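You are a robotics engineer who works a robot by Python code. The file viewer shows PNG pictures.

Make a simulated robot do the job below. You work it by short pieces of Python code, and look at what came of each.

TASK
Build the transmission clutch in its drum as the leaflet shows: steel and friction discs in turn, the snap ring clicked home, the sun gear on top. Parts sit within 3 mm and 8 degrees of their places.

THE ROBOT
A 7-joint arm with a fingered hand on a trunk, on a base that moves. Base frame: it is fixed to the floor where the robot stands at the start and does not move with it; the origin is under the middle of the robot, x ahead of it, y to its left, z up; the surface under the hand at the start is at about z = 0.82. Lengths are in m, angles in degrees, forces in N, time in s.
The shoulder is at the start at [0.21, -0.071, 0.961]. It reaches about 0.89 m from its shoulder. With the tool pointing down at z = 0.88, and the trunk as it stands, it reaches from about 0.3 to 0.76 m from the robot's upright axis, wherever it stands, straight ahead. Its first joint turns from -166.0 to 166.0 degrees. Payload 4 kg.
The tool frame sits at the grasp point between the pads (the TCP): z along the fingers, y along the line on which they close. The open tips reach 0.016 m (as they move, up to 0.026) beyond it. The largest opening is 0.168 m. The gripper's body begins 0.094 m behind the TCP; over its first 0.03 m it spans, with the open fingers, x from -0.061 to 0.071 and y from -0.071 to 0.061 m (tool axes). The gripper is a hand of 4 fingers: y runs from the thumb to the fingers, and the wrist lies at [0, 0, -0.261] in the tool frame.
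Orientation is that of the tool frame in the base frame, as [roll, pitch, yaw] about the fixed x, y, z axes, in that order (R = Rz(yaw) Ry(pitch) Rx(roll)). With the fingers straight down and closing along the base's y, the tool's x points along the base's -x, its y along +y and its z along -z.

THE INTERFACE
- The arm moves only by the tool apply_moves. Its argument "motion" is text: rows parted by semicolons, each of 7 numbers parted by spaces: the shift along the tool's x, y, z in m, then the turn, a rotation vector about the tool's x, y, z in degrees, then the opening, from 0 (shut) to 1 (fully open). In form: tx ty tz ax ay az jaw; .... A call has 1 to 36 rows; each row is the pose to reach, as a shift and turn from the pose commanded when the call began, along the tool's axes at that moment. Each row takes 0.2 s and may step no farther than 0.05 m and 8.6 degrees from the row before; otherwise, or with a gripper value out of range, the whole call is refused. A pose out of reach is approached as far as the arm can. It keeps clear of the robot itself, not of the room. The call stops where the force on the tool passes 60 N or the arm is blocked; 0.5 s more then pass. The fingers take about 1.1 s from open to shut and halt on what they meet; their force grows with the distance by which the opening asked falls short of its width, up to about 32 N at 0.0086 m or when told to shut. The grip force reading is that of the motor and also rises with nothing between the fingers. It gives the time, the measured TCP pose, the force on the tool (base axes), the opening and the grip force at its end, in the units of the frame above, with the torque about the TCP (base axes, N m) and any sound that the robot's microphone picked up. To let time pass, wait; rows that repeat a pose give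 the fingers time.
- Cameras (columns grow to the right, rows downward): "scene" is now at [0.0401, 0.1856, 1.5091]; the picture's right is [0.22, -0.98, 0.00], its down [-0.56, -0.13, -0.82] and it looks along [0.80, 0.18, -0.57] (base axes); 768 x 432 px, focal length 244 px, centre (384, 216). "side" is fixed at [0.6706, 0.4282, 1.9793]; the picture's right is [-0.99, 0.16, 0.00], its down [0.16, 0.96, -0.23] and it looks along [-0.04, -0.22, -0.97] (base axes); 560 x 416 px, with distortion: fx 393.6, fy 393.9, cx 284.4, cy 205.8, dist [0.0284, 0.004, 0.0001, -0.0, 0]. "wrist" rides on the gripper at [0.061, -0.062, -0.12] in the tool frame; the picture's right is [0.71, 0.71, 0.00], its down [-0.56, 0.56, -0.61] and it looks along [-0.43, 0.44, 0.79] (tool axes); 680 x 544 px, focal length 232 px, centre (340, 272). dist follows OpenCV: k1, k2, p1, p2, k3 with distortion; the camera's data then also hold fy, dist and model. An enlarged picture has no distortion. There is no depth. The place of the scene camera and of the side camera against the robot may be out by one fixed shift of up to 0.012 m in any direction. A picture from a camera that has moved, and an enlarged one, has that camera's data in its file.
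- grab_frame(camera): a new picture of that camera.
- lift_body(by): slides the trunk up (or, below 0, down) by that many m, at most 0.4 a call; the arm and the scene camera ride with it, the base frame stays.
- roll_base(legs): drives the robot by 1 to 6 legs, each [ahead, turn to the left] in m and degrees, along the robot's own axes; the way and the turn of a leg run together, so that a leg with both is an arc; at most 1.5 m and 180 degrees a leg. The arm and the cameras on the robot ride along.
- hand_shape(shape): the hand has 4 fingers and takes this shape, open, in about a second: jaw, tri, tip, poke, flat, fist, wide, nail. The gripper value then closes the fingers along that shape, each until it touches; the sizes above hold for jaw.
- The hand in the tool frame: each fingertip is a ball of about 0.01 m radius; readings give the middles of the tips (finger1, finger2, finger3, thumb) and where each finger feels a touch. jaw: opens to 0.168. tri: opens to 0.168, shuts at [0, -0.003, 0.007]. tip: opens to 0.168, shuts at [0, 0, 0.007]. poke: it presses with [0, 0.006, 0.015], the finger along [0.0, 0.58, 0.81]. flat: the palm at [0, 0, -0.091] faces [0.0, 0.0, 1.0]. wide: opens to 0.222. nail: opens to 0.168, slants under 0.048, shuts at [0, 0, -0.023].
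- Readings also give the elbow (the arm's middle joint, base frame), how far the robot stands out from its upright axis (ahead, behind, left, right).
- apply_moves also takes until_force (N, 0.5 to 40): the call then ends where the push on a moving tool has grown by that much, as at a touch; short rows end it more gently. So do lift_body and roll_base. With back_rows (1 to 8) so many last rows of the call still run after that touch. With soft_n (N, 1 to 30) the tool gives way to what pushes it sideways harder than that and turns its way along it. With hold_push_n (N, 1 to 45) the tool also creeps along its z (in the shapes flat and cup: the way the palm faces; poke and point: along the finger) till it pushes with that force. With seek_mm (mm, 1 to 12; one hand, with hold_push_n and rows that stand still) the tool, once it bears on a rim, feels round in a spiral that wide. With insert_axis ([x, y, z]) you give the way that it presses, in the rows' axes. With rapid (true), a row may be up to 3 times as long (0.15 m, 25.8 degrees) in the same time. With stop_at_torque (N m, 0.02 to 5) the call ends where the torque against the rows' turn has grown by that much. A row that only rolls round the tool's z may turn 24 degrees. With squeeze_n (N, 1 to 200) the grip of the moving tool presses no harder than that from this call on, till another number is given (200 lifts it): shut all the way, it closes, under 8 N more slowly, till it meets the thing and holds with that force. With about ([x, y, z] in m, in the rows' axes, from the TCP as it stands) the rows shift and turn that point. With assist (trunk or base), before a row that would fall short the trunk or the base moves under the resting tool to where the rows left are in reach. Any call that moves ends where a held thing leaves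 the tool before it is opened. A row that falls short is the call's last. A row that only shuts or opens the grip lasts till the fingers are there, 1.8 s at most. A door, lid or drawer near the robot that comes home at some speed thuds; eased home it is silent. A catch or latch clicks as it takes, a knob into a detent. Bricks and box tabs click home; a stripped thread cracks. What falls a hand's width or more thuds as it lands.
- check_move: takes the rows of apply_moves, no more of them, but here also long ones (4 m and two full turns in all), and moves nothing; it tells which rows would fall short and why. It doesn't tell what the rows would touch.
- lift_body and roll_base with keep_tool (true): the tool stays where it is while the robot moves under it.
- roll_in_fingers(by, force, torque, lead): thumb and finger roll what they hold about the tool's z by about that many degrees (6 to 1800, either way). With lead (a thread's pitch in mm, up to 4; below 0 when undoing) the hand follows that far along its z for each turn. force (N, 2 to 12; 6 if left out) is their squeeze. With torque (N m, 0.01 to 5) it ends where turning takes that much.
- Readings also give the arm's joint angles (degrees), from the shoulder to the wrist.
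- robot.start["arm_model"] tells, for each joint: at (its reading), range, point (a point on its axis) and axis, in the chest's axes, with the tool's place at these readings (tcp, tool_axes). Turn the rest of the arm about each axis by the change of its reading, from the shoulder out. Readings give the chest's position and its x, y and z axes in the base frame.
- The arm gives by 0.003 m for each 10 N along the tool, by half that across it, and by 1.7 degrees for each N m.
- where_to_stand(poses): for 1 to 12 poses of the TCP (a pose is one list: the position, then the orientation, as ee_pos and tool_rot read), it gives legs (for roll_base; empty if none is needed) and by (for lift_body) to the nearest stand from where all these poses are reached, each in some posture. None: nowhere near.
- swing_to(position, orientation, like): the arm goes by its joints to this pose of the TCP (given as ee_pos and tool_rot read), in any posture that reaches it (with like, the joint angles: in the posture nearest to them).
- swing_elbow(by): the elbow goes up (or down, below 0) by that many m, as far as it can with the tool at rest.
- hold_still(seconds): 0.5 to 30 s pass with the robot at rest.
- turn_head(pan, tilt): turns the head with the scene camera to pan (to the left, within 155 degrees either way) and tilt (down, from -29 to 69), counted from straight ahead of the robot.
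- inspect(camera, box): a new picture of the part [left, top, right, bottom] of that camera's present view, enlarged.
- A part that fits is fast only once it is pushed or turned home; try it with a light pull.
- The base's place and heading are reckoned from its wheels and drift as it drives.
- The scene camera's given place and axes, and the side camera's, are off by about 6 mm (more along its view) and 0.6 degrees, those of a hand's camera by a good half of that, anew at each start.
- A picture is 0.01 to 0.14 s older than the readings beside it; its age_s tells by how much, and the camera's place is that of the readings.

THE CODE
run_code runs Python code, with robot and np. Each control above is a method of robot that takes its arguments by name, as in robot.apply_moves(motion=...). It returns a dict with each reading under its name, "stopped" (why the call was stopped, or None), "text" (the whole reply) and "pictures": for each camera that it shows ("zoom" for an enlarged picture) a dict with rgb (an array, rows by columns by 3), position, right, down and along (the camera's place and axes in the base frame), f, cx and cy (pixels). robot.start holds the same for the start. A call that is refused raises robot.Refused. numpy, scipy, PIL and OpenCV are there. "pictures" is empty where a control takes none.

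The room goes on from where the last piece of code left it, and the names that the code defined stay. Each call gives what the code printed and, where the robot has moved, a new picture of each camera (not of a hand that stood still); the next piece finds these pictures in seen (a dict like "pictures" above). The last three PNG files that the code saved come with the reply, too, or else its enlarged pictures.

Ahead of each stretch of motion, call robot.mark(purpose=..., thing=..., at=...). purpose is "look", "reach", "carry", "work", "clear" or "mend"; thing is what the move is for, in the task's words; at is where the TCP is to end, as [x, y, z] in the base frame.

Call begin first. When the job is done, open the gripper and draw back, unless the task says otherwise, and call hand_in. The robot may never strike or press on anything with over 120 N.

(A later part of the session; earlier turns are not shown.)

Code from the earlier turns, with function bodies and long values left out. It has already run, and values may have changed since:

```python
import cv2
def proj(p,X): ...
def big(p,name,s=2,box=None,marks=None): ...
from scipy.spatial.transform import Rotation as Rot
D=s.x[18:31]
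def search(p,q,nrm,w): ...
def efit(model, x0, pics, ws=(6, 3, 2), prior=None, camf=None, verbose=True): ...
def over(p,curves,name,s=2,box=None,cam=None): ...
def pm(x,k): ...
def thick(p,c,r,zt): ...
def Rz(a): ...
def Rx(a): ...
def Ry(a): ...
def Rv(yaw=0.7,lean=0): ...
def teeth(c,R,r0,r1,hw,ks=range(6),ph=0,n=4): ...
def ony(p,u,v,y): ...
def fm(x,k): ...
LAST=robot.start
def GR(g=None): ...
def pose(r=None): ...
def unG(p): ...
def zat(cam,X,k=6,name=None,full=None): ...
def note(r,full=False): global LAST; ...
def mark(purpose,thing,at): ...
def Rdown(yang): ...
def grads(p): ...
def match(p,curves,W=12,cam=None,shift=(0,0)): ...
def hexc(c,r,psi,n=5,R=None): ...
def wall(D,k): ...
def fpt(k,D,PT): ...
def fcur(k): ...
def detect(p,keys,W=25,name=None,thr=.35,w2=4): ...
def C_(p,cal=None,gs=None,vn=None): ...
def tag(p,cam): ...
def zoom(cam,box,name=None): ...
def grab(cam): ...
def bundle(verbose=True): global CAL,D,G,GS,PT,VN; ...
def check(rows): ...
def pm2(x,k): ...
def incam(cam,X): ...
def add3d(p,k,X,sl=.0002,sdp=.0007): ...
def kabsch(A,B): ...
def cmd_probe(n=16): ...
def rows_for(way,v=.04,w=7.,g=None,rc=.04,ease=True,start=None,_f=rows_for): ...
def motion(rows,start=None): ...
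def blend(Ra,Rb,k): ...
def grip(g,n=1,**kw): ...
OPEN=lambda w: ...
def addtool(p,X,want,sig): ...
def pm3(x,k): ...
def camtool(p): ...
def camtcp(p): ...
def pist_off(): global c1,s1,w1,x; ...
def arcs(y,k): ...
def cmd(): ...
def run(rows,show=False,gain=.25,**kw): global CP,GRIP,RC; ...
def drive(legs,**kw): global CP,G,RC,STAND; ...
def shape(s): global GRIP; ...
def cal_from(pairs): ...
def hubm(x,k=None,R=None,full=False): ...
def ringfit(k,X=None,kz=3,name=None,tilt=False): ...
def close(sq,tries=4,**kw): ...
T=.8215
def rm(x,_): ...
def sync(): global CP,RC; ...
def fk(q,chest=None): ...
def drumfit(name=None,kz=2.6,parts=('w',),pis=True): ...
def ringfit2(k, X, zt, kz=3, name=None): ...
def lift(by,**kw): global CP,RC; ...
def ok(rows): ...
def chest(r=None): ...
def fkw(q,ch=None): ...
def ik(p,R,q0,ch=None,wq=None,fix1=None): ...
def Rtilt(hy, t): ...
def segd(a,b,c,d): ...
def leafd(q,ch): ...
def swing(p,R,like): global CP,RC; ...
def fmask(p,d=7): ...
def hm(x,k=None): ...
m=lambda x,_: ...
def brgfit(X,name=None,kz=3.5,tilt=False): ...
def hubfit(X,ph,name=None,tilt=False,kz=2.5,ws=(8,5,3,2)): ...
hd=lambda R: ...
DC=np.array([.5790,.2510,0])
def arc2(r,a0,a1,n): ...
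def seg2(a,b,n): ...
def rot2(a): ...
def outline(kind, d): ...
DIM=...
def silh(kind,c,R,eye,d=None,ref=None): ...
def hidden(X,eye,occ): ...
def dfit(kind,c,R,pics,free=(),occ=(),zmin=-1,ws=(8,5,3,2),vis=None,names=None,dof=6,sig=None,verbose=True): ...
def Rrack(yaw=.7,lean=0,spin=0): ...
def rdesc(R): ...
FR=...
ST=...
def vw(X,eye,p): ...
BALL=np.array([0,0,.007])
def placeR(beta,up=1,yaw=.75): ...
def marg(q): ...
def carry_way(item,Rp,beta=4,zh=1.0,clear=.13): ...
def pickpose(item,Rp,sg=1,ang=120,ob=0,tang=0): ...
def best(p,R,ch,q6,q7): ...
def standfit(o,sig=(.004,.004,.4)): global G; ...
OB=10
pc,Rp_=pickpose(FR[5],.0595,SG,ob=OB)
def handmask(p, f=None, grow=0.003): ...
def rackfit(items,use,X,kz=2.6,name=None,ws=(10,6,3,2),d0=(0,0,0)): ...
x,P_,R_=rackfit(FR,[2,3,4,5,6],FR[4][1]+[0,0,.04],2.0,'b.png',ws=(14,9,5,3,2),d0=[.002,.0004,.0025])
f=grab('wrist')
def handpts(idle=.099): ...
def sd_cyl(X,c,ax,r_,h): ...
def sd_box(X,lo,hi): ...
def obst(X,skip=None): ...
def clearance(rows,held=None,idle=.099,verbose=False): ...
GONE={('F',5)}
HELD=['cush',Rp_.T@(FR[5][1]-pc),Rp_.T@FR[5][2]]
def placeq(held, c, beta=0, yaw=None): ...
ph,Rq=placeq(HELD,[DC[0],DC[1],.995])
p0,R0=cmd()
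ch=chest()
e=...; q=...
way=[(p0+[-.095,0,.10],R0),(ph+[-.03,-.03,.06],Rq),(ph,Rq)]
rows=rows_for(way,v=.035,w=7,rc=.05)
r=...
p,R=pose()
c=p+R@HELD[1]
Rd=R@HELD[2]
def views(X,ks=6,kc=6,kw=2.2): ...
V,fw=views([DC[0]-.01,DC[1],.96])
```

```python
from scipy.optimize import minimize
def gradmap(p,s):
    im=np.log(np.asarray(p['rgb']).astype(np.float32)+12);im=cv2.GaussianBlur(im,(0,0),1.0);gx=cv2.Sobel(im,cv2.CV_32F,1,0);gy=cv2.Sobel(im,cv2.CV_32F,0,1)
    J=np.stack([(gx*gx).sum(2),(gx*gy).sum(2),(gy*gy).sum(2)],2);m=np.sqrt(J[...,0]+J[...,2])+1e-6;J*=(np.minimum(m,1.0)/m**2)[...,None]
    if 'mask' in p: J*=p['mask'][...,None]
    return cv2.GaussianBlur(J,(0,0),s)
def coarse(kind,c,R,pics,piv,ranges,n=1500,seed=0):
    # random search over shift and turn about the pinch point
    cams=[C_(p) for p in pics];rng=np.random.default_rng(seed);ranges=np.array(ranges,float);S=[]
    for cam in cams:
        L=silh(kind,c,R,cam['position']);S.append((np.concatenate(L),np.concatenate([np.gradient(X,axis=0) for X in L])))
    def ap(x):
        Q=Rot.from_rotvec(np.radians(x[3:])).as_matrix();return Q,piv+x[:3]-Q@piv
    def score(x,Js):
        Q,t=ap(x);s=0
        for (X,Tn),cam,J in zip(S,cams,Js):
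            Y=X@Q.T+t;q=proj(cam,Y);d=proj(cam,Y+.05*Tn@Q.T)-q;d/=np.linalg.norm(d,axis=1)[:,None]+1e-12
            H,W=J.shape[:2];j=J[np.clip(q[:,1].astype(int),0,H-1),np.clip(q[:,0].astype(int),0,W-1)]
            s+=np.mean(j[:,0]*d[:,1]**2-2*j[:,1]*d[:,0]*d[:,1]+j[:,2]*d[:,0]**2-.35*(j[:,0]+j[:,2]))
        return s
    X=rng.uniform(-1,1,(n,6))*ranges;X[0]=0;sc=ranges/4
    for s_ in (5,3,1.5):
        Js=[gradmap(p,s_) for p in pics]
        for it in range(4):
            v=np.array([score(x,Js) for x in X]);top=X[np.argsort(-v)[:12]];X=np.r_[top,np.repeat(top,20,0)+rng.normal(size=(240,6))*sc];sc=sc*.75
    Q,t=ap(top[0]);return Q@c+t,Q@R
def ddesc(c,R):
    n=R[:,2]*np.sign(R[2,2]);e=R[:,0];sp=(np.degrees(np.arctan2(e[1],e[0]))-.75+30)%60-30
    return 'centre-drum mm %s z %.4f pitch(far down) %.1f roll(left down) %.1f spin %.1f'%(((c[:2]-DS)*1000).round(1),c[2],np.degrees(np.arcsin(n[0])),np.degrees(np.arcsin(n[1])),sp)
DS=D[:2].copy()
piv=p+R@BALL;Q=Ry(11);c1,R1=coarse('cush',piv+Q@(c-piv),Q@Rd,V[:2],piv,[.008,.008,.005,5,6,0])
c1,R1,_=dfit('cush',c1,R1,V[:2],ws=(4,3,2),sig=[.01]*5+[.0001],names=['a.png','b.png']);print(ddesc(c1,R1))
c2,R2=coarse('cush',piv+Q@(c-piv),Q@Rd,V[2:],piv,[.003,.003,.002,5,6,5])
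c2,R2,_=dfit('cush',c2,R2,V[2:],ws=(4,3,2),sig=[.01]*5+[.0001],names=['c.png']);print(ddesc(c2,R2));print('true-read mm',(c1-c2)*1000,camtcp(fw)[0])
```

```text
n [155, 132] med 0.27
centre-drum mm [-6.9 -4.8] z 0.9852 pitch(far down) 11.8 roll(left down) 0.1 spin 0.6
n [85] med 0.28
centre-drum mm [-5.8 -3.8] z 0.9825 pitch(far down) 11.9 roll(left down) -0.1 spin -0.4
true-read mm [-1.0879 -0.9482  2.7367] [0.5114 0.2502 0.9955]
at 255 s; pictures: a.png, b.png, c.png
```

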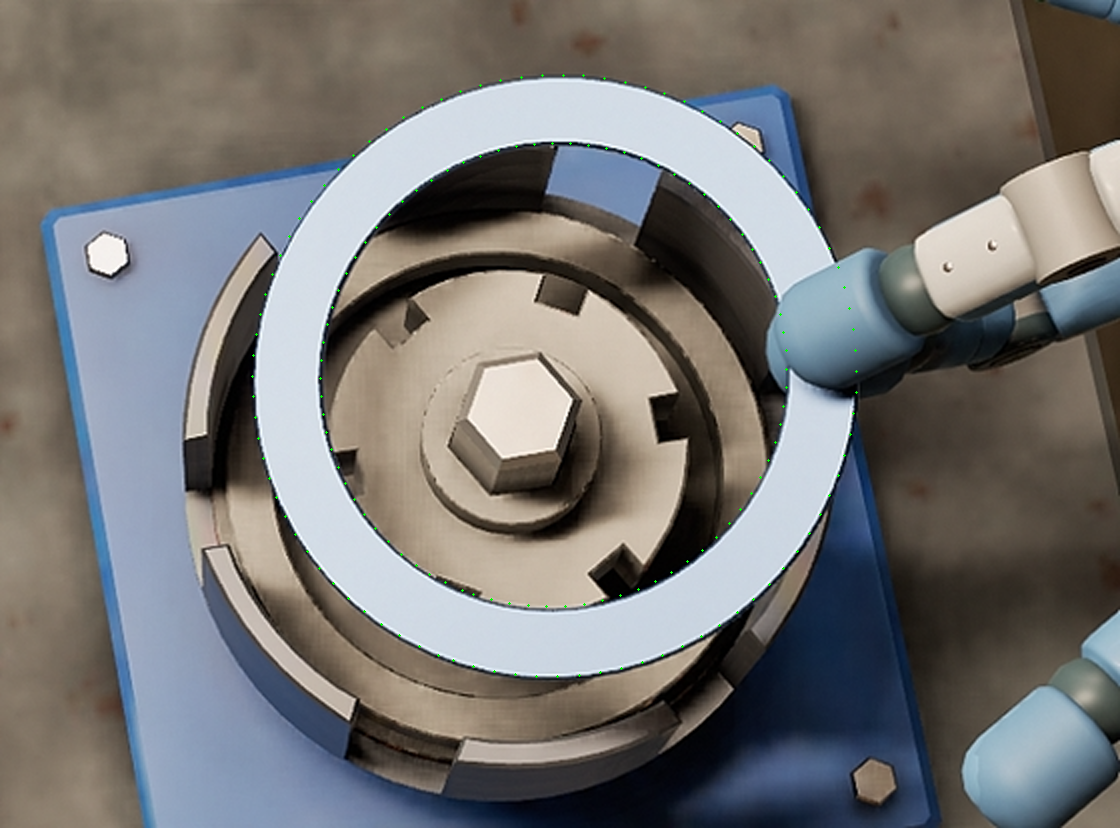

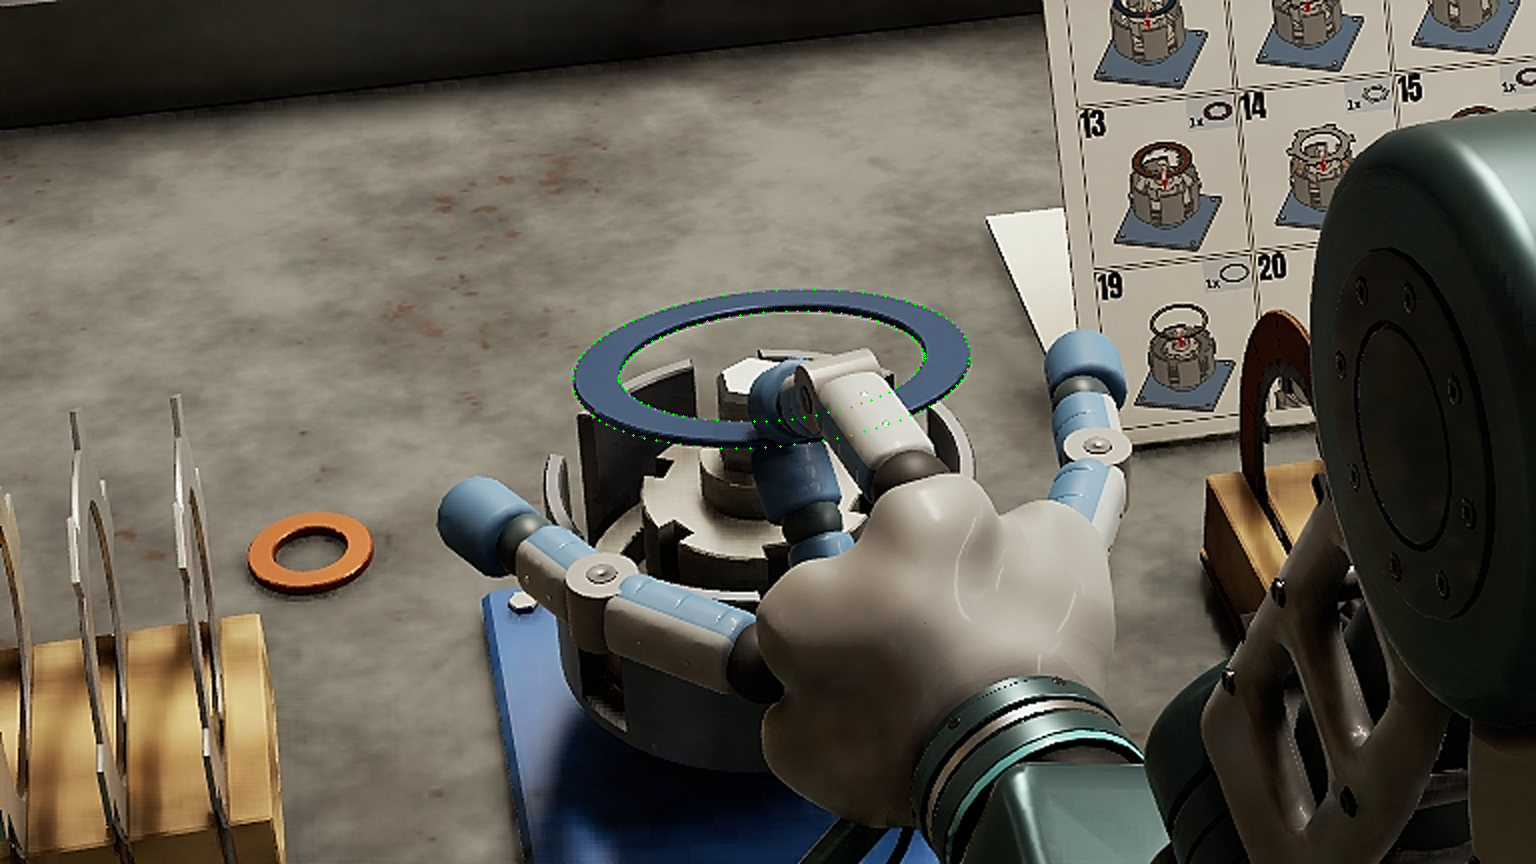

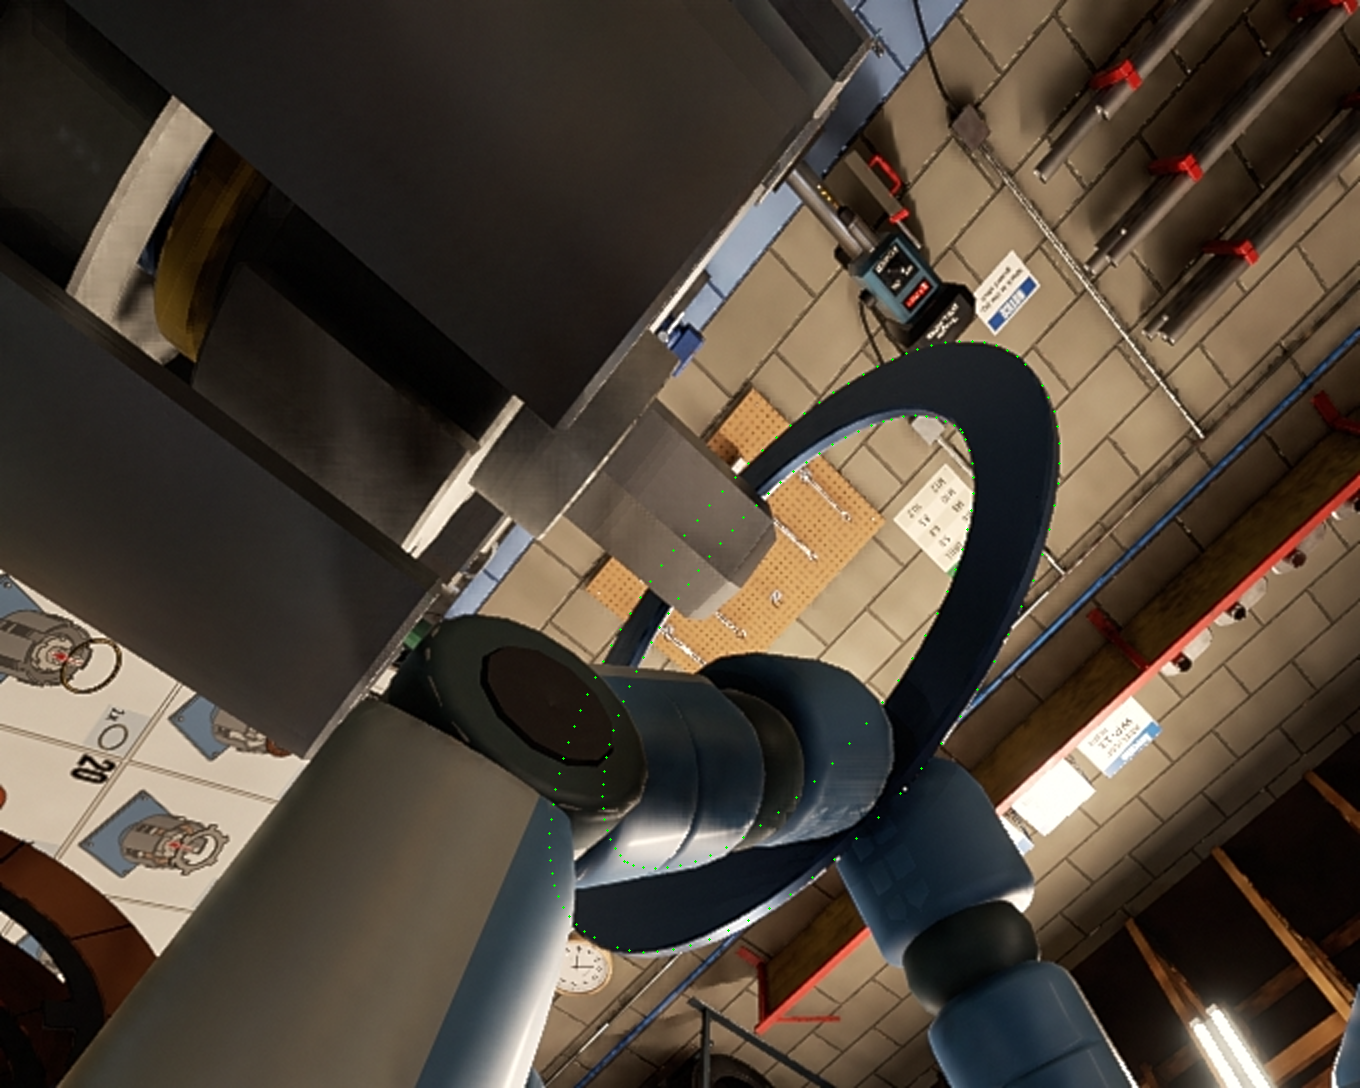

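```python
def dmove(c1,ct,dyaw=0,dpitch=0,droll=0):
    # tool pose that takes the held disc's centre from c1 to ct, turning about that centre
    p0,R0=cmd();Q=Rz(dyaw)@Ry(dpitch)@Rx(-droll);return np.array(ct)+Q@(p0-c1),Q@R0
def dmeas(kind,c,R,rng=(.003,.003,.003,2,3,2),names=('a.png','b.png'),wrist=False,zmin=-1,X=None,n=600):
    global V,FW
    V,FW=views([DS[0]-.01,DS[1],min(c[2],.96)] if X is None else X);P_,R_=camtcp(FW);piv=P_+R_@BALL;rng=list(rng)
    if kind=='cush': rng[5]=0
    if n: c,R=coarse(kind,c,R,V[:2],piv,rng,n=n)
    c,R,_=dfit(kind,c,R,V[:2],ws=(4,3,2),sig=[.01]*5+[.0001 if kind=='cush' else .01],names=names,vis=drumvis);print(kind,ddesc(c,R))
    tp=np.array(LAST['fingertips']);b=P_+R_@tp[3]+TRUE;s_=np.array([DS[0]-.070,DS[1]-.0009]);hz=R_[:2,2]/np.linalg.norm(R_[:2,2]);yy=b[1]+(s_[0]-b[0])*hz[1]/hz[0]
    print('   lower ball',b,'off slot middle mm %.1f'%((yy-s_[1])*1000),'in-hand centre',(R_.T@(c-TRUE-P_)*1000).round(1))
    return c,R
def drumvis(X,eye,p):
    # False where the drum's walls, the hub or the shaft hide a point
    v=np.ones(len(X),bool);d=eye-X
    for s in np.linspace(.002,.16,60):
        Y=X+d/np.linalg.norm(d,axis=1)[:,None]*s;r=np.hypot(Y[:,0]-DS[0],Y[:,1]-DS[1]);a=np.degrees(np.arctan2(Y[:,1]-DS[1],Y[:,0]-DS[0]))-.75;lat=abs(np.sin(np.radians((a+30)%60-30)))*r
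        v&=~(((r>.0668)&(r<.0734)&(Y[:,2]<.9395)&(lat>.012))|((r<.0405)&(Y[:,2]<.9295))|((r<.021)&(Y[:,2]<.944))|((r<.0145)&(Y[:,2]<.977)))
    return v
TRUE=np.array([-.0011,-.0009,.0027])
sync();pt,Rt=dmove(c1,[DS[0]+.0005,DS[1]-.0004,.959],dyaw=1.0);p0,R0=cmd()
rows=rows_for([(np.r_[pt[:2],p0[2]-.008],Rt),(pt,Rt)],v=.008,rc=.004)
r=run(rows,show=True,squeeze_n=200)
c1,R1=dmeas('cush',np.array([DS[0]+.0005,DS[1]-.0004,.959]),R1)
```

```text
t 256.3 p [0.5197 0.2527 0.9671] rot [90.2, 0.0, 102.7] F [0.7, -0.5, -1.8] M [0.01, 0.03, -0.03] w 0.0017 g 32.1 stop None
    touch: [-, [0.0, 0.0015, 0.0054], -, [-0.0003, -0.0018, 0.0068]]
    joints allow a turn about the tool's z of: [250.0, -180.0]
    err mm [ 1.1  0.  -2.2] deg [-0.07  0.11  0.12] q [56.4, -47.8, 40.8, 122.8, -23.5, -72.1, -22.4] chest z 1.0523
    tips [[0.0979, 0.0005, 0.005], [0.0004, 0.0077, 0.0065], [-0.0972, 0.0004, 0.005], [0.0001, -0.0073, 0.0046]]
n [156, 113] med 0.41
cush centre-drum mm [0.4 0.3] z 0.9584 pitch(far down) 11.7 roll(left down) 0.4 spin 0.6
   lower ball [0.5221 0.2523 0.9649] off slot middle mm -1.4 in-hand centre [-11.7 -13.6  60.3]
at 256 s; pictures: scene, wrist, side, a.png, b.png
```

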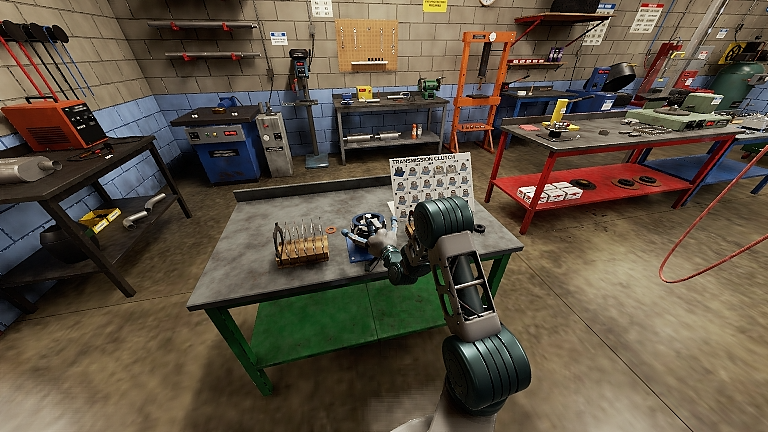

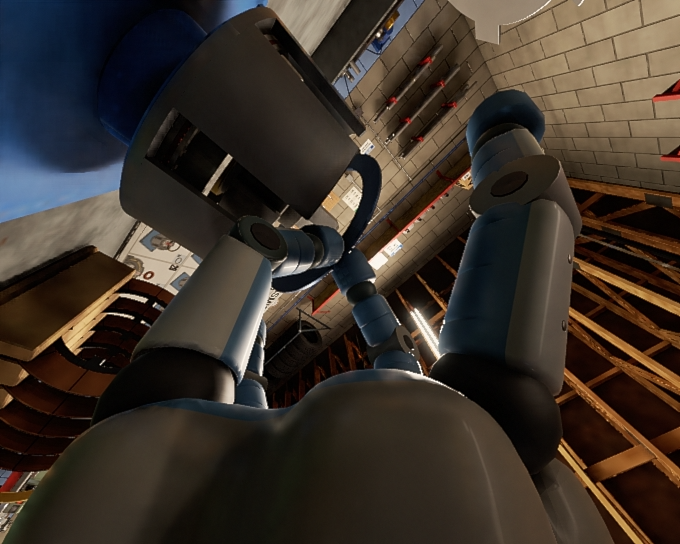

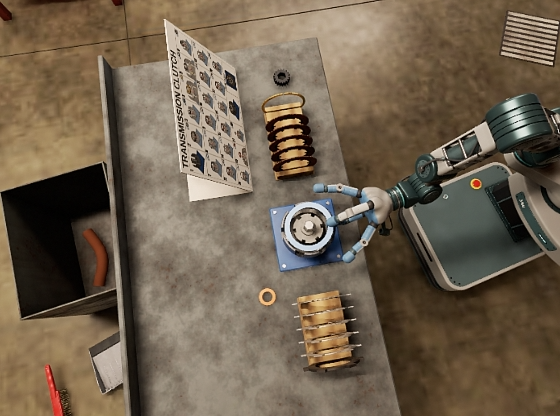

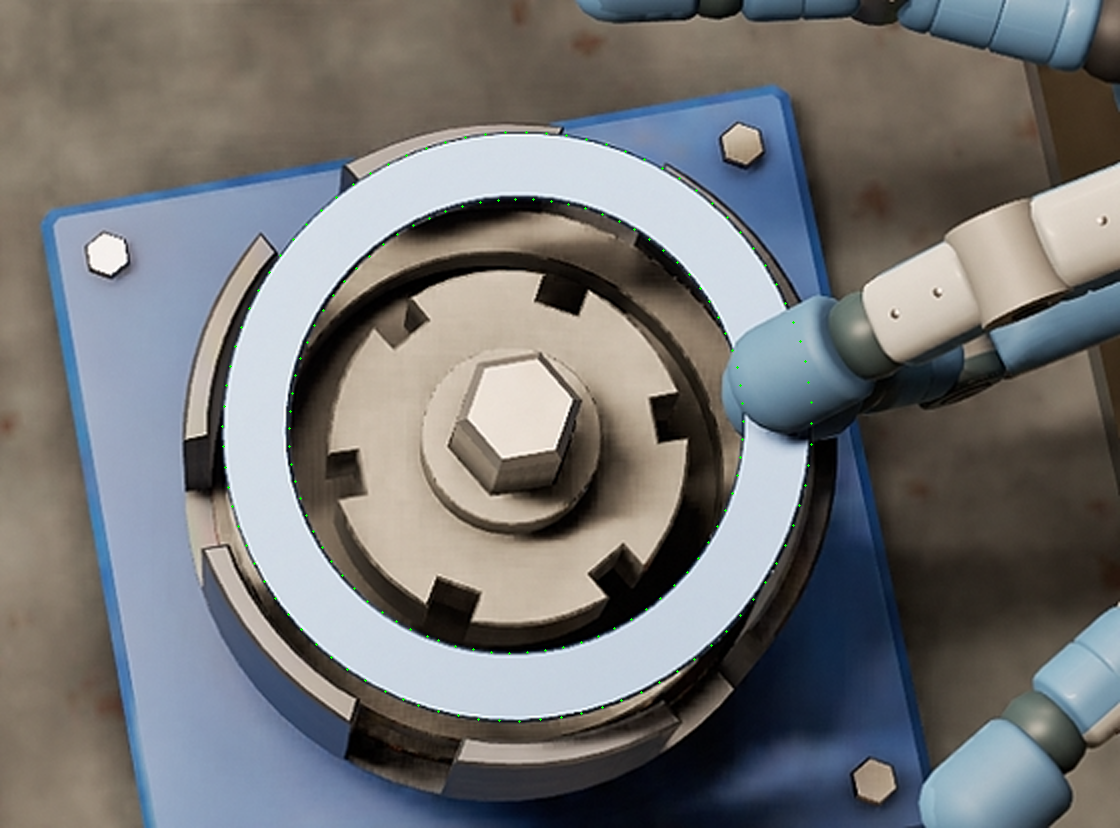

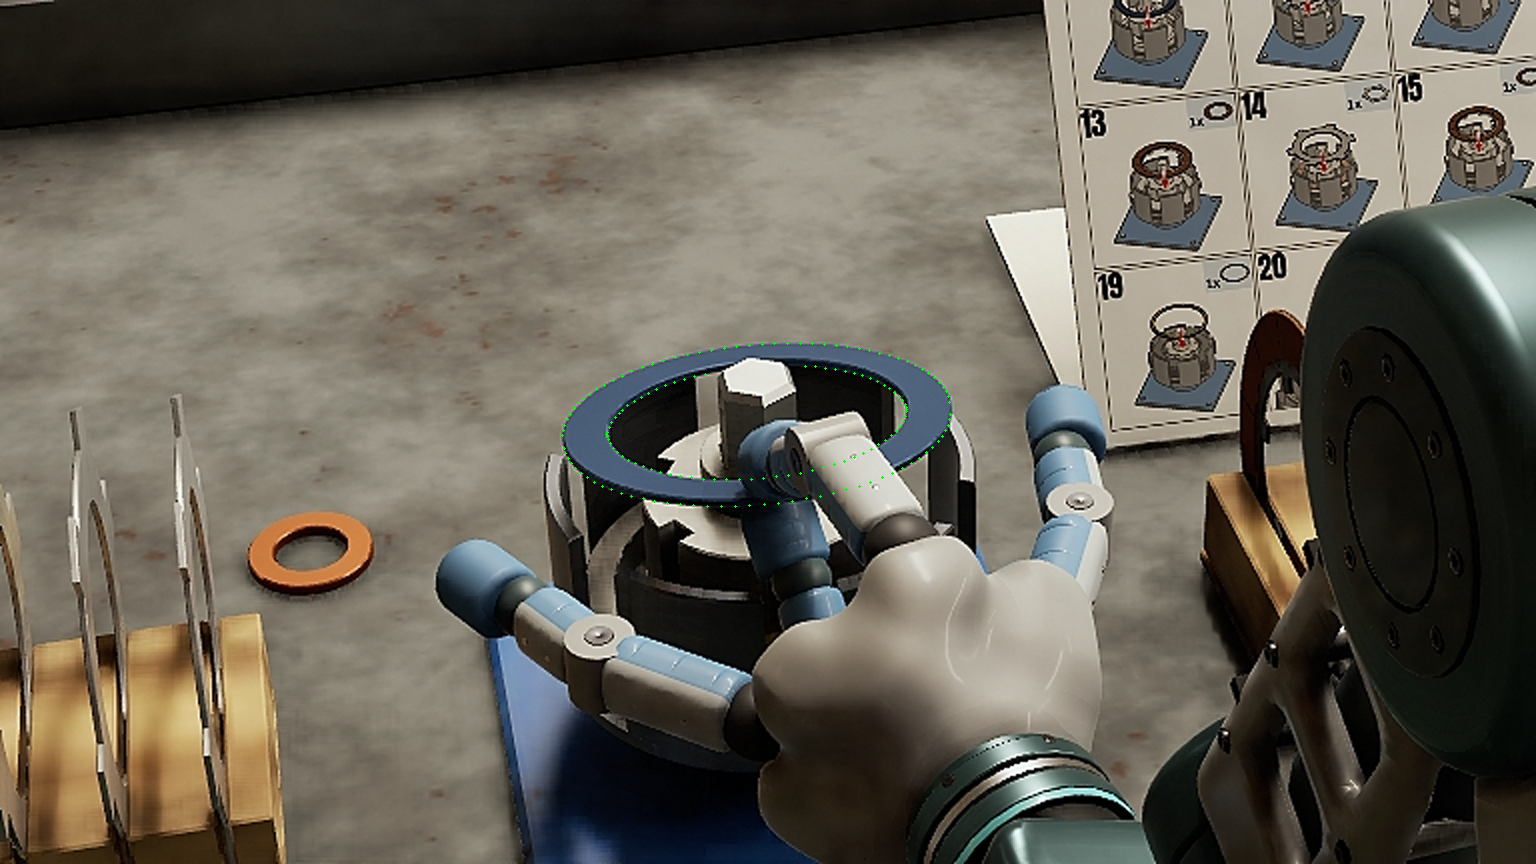

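```python
p0,R0=cmd();tg=p0+[0,.0004,-.051]
r=run(rows_for([(tg,R0)],v=.005),show=True,until_force=3)
p,R=pose();c1,R1=dmeas('cush',c1+[0,0,p[2]-p0[2]],R1,n=0);big(V[2],'c.png',2)
```

```text
t 259.1 p [0.5175 0.2538 0.9147] rot [90.1, 0.0, 102.8] F [0.0, -0.4, -1.2] M [0.0, 0.03, -0.01] w 0.0012 g 32.3 stop None
    touch: [-, [0.0002, 0.0023, 0.0048], -, [-0.0001, -0.0012, 0.0059]]
    joints allow a turn about the tool's z of: [250.0, -250.0]
    err mm [-1.4  0.7 -3. ] deg [-0.03 -0.01  0.19] q [61.7, -54.8, 52.9, 115.1, -24.0, -76.8, -23.5] chest z 1.0523
    tips [[0.0979, 0.0005, 0.005], [-0.0002, 0.0072, 0.006], [-0.0972, 0.0004, 0.005], [0.0001, -0.0073, 0.0046]]
n [129, 36] med 0.53
cush centre-drum mm [0.1 0.5] z 0.9069 pitch(far down) 10.2 roll(left down) 0.6 spin 0.4
   lower ball [0.5215 0.2536 0.9121] off slot middle mm 0.0 in-hand centre [-12.9 -12.6  60.3]
at 259 s; pictures: scene, wrist, side, a.png, b.png, c.png
```

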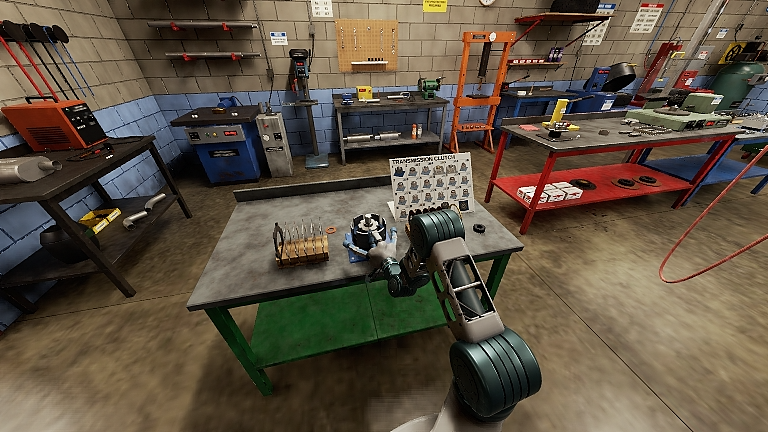

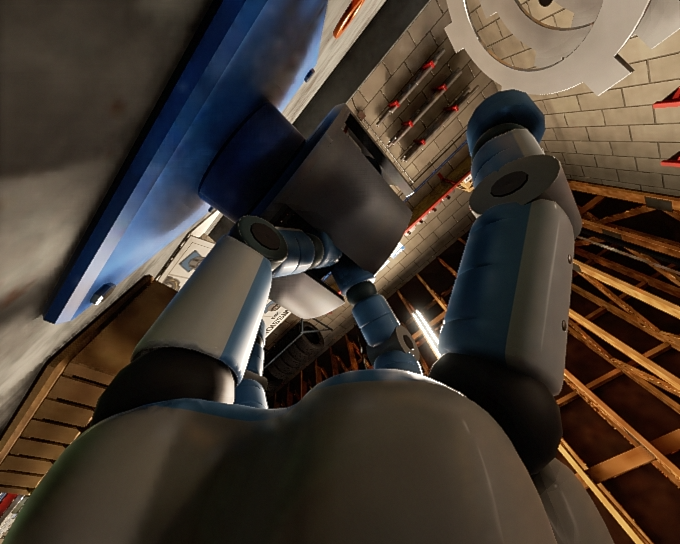

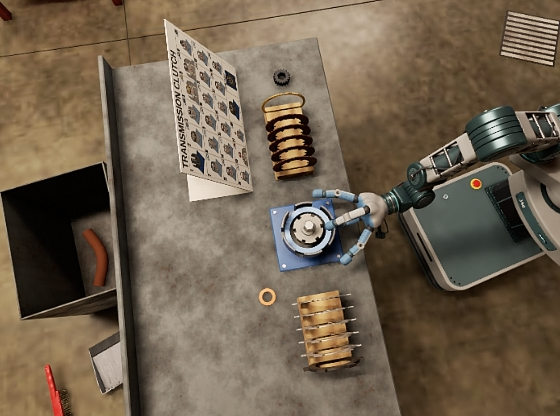

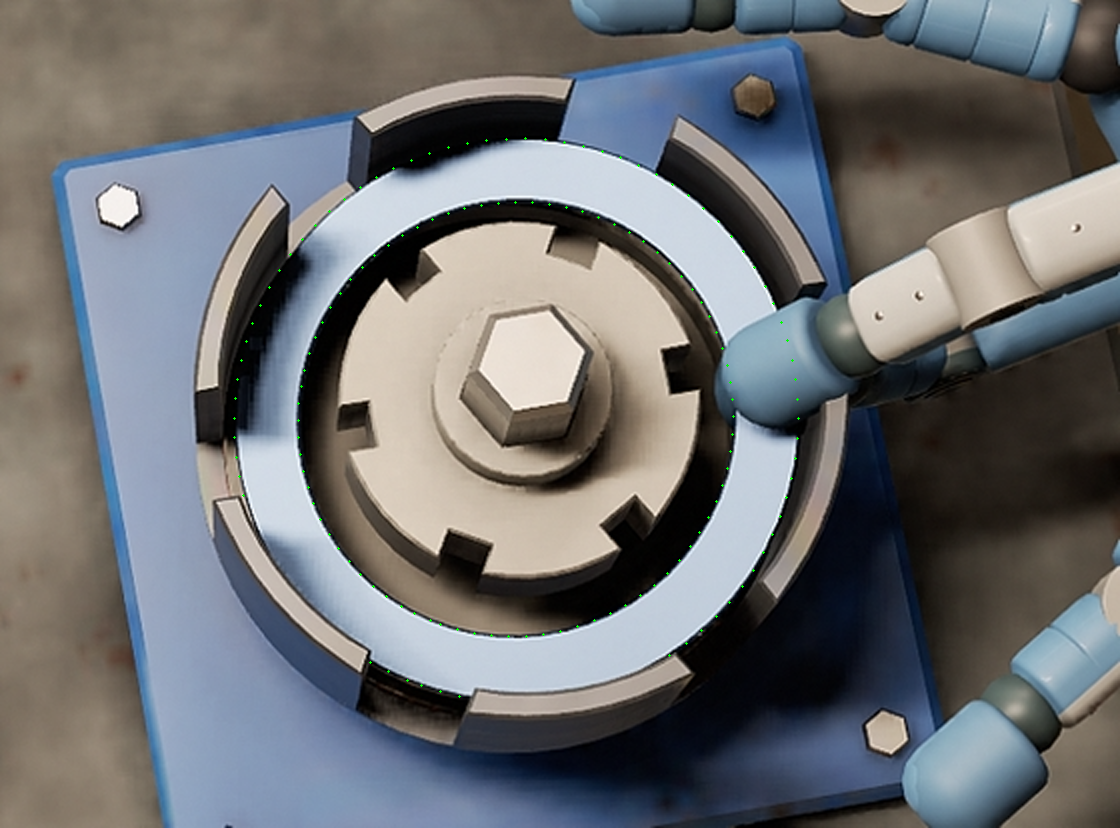

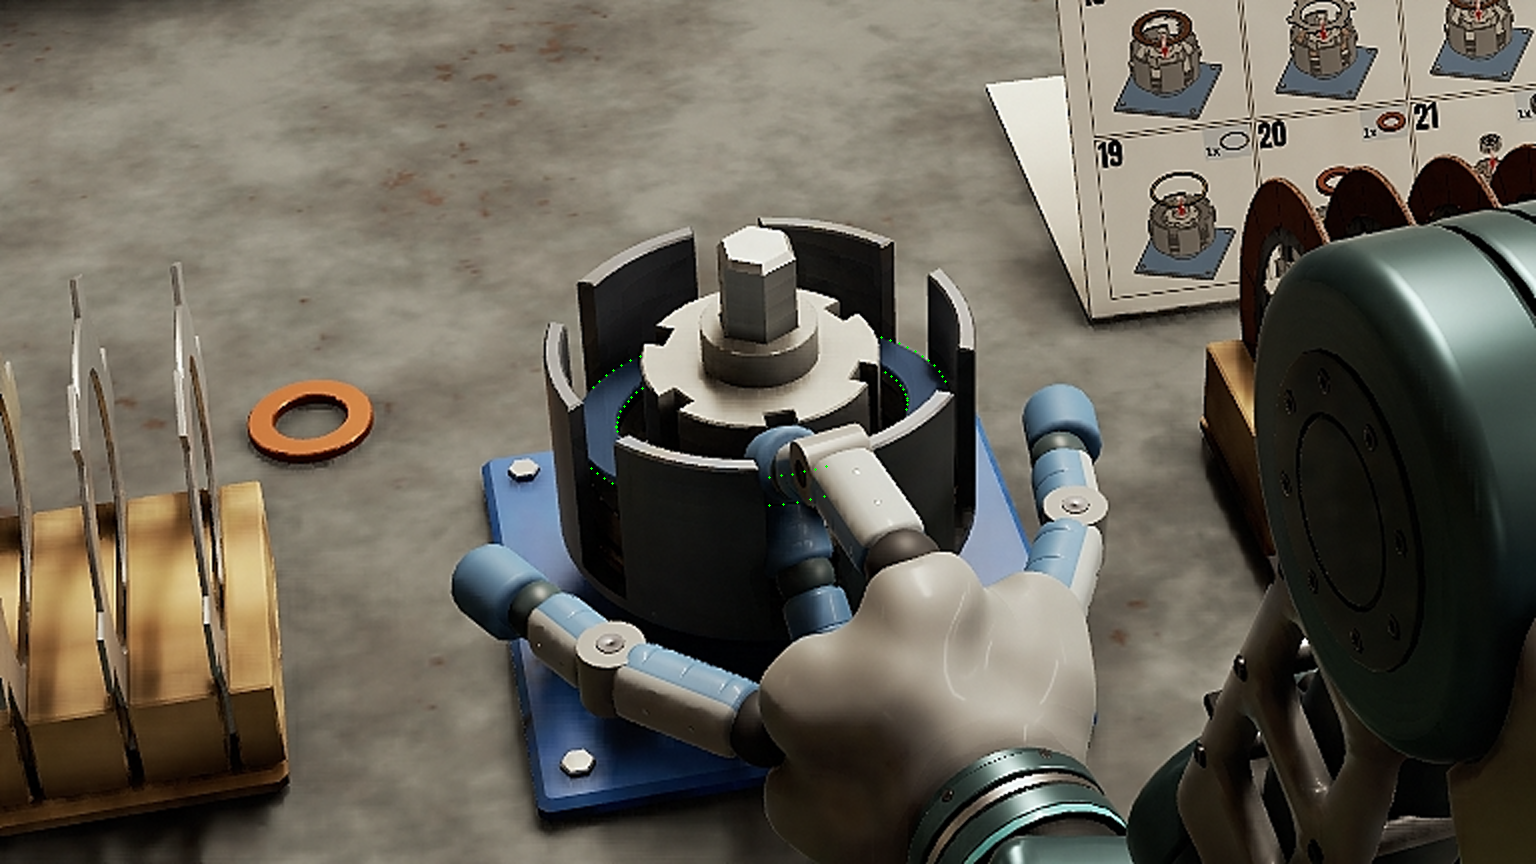

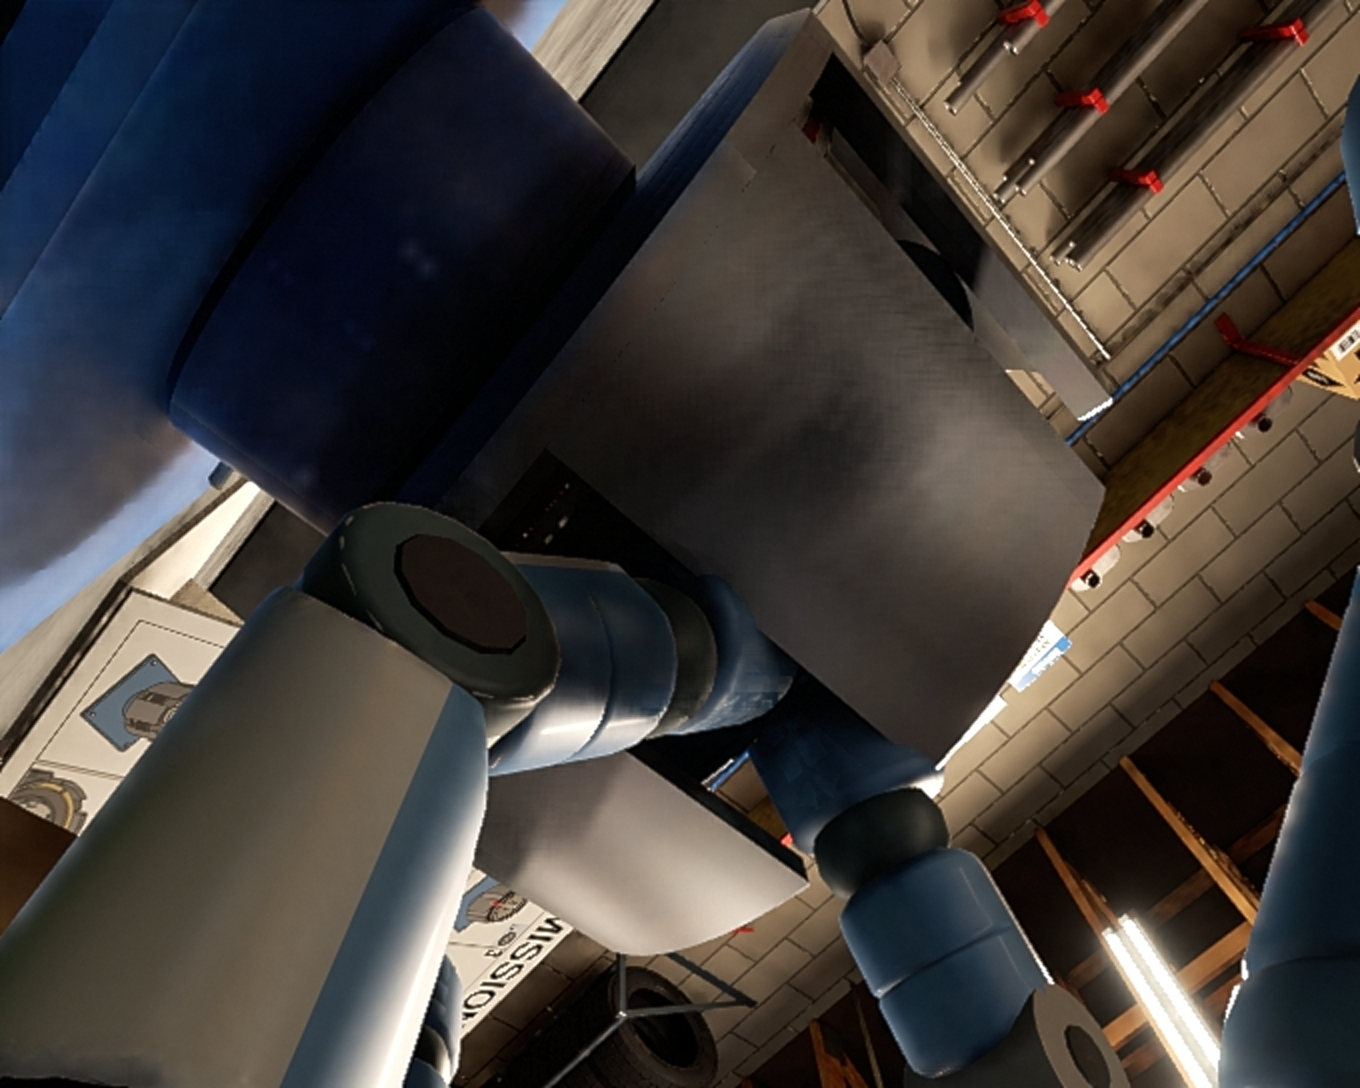

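```python
mark('clear','cushion ring',[.46,.245,.95])
p0,R0=cmd();zt=R0[:,2]*[1,1,0];g=OPEN(.009)
rows=[(p0+[0,0,.002],R0,g)]*2+[(p0+[0,0,.002]-zt*s,R0,g) for s in (.004,.010,.017,.025,.035)]+[(p0+[0,0,.012]-zt*.045,R0,g)]
if ok(rows): r=run(rows,show=True)
c1,R1=dmeas('cush',np.array([DS[0]-.002,DS[1],.8955]),Rz(.75),rng=(.003,.003,.001,1,1,0))
```

```text
t 261.2 p [0.4729 0.2431 0.9268] rot [90.1, 0.0, 102.8] F [0.5, 0.7, 0.6] M [-0.02, 0.01, 0.01] w 0.0093 g 0.0 stop None
    joints allow a turn about the tool's z of: [250.0, -240.0]
    err mm [-1.6 -1.  -2.2] deg [-0.03 -0.01  0.14] q [69.5, -63.8, 48.6, 122.4, -24.9, -80.2, -24.6] chest z 1.0523
    tips [[0.1218, -0.0009, -0.0106], [0.0004, 0.0139, 0.0063], [-0.1219, 0.0, -0.011], [-0.0007, -0.0135, 0.0079]]
n [139, 39] med 0.44
cush centre-drum mm [ 0.2 -0.4] z 0.8986 pitch(far down) 2.9 roll(left down) 1.4 spin -0.0
   lower ball [0.4813 0.2435 0.9169] off slot middle mm -1.7 in-hand centre [-13.  -31.7 104.9]
at 261 s; pictures: scene, wrist, side, a.png, b.png
```

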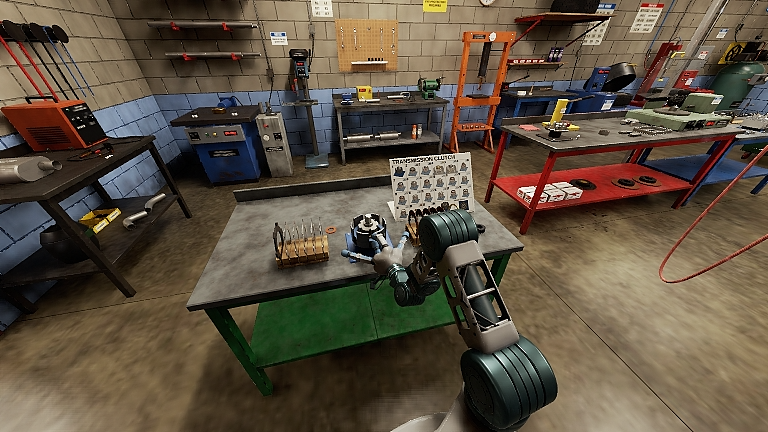

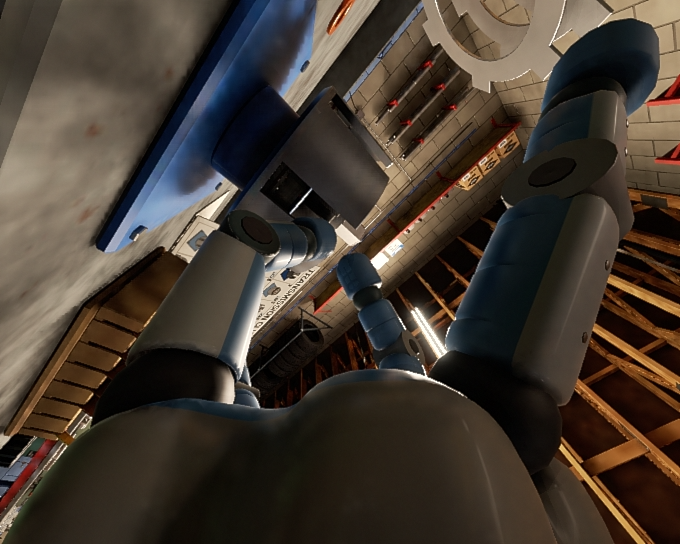

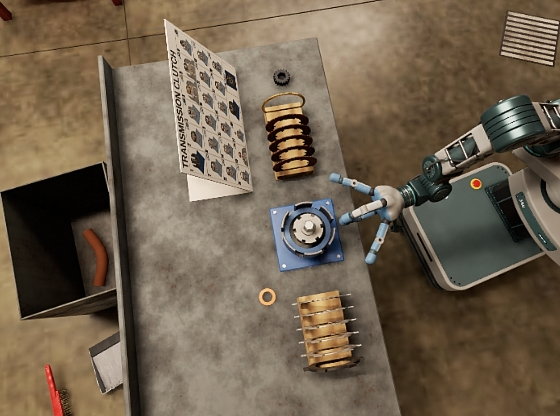

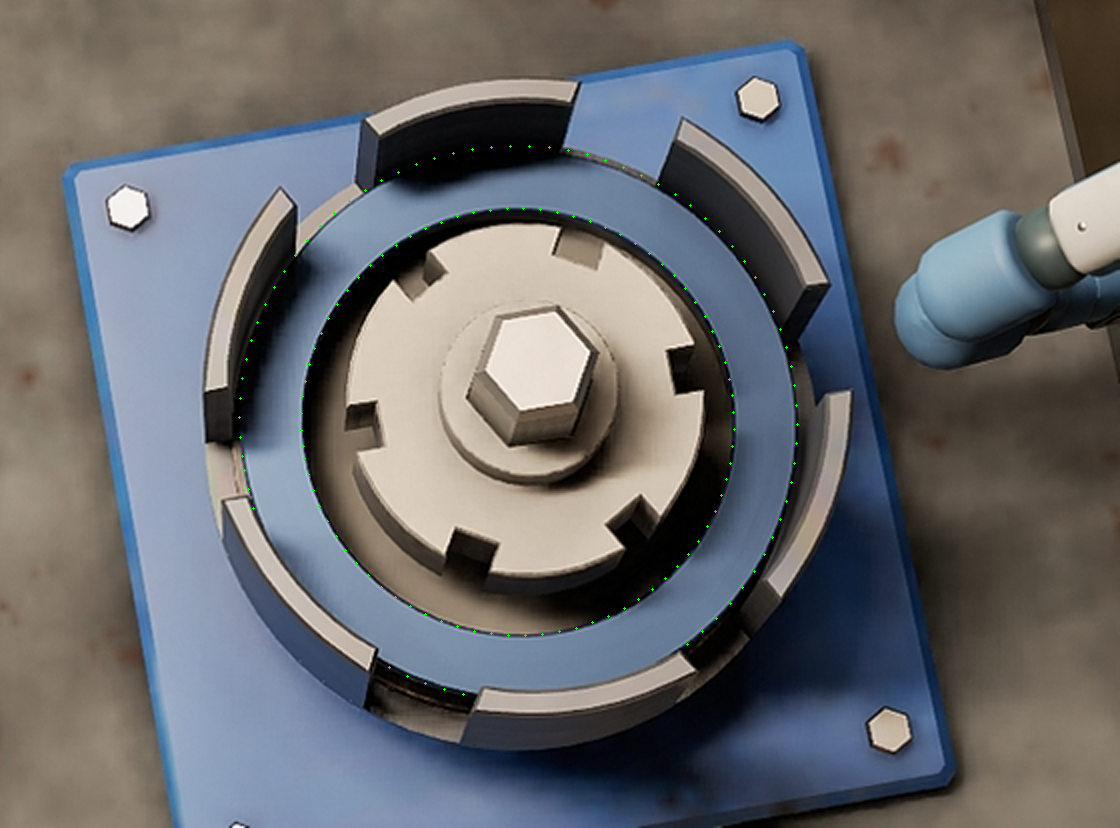

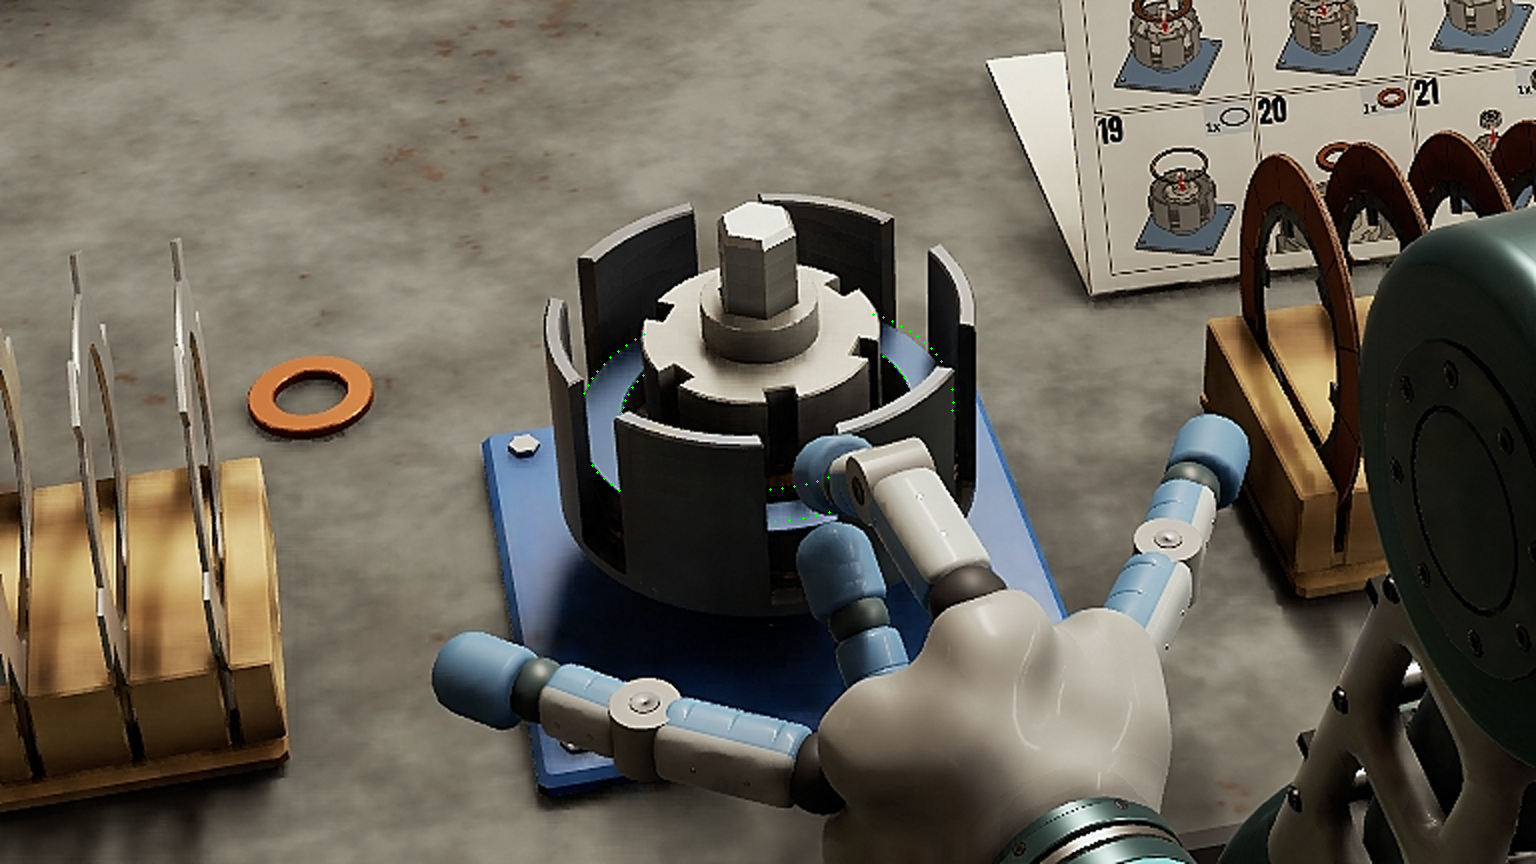

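```python
c1,R1,_=dfit('cush',np.array([DS[0]-.0005,DS[1]+.0002,.8955]),Rz(.75),V[:2],ws=(4,3,2),sig=[.01]*5+[.0001],names=['a.png','b.png'],vis=drumvis);print(ddesc(c1,R1))
zz=zat('wrist',[.51,.251,.9],4.5,full=FW);im=np.asarray(zz['rgb']).astype(float);zz['rgb']=(255*(im/255)**.5).astype(np.uint8);big(zz,'c.png',2)
```

```text
n [134, 26] med 0.47
centre-drum mm [ 0.1 -0.4] z 0.8977 pitch(far down) 0.9 roll(left down) 2.1 spin -0.0
at 261 s; pictures: a.png, b.png, c.png
```

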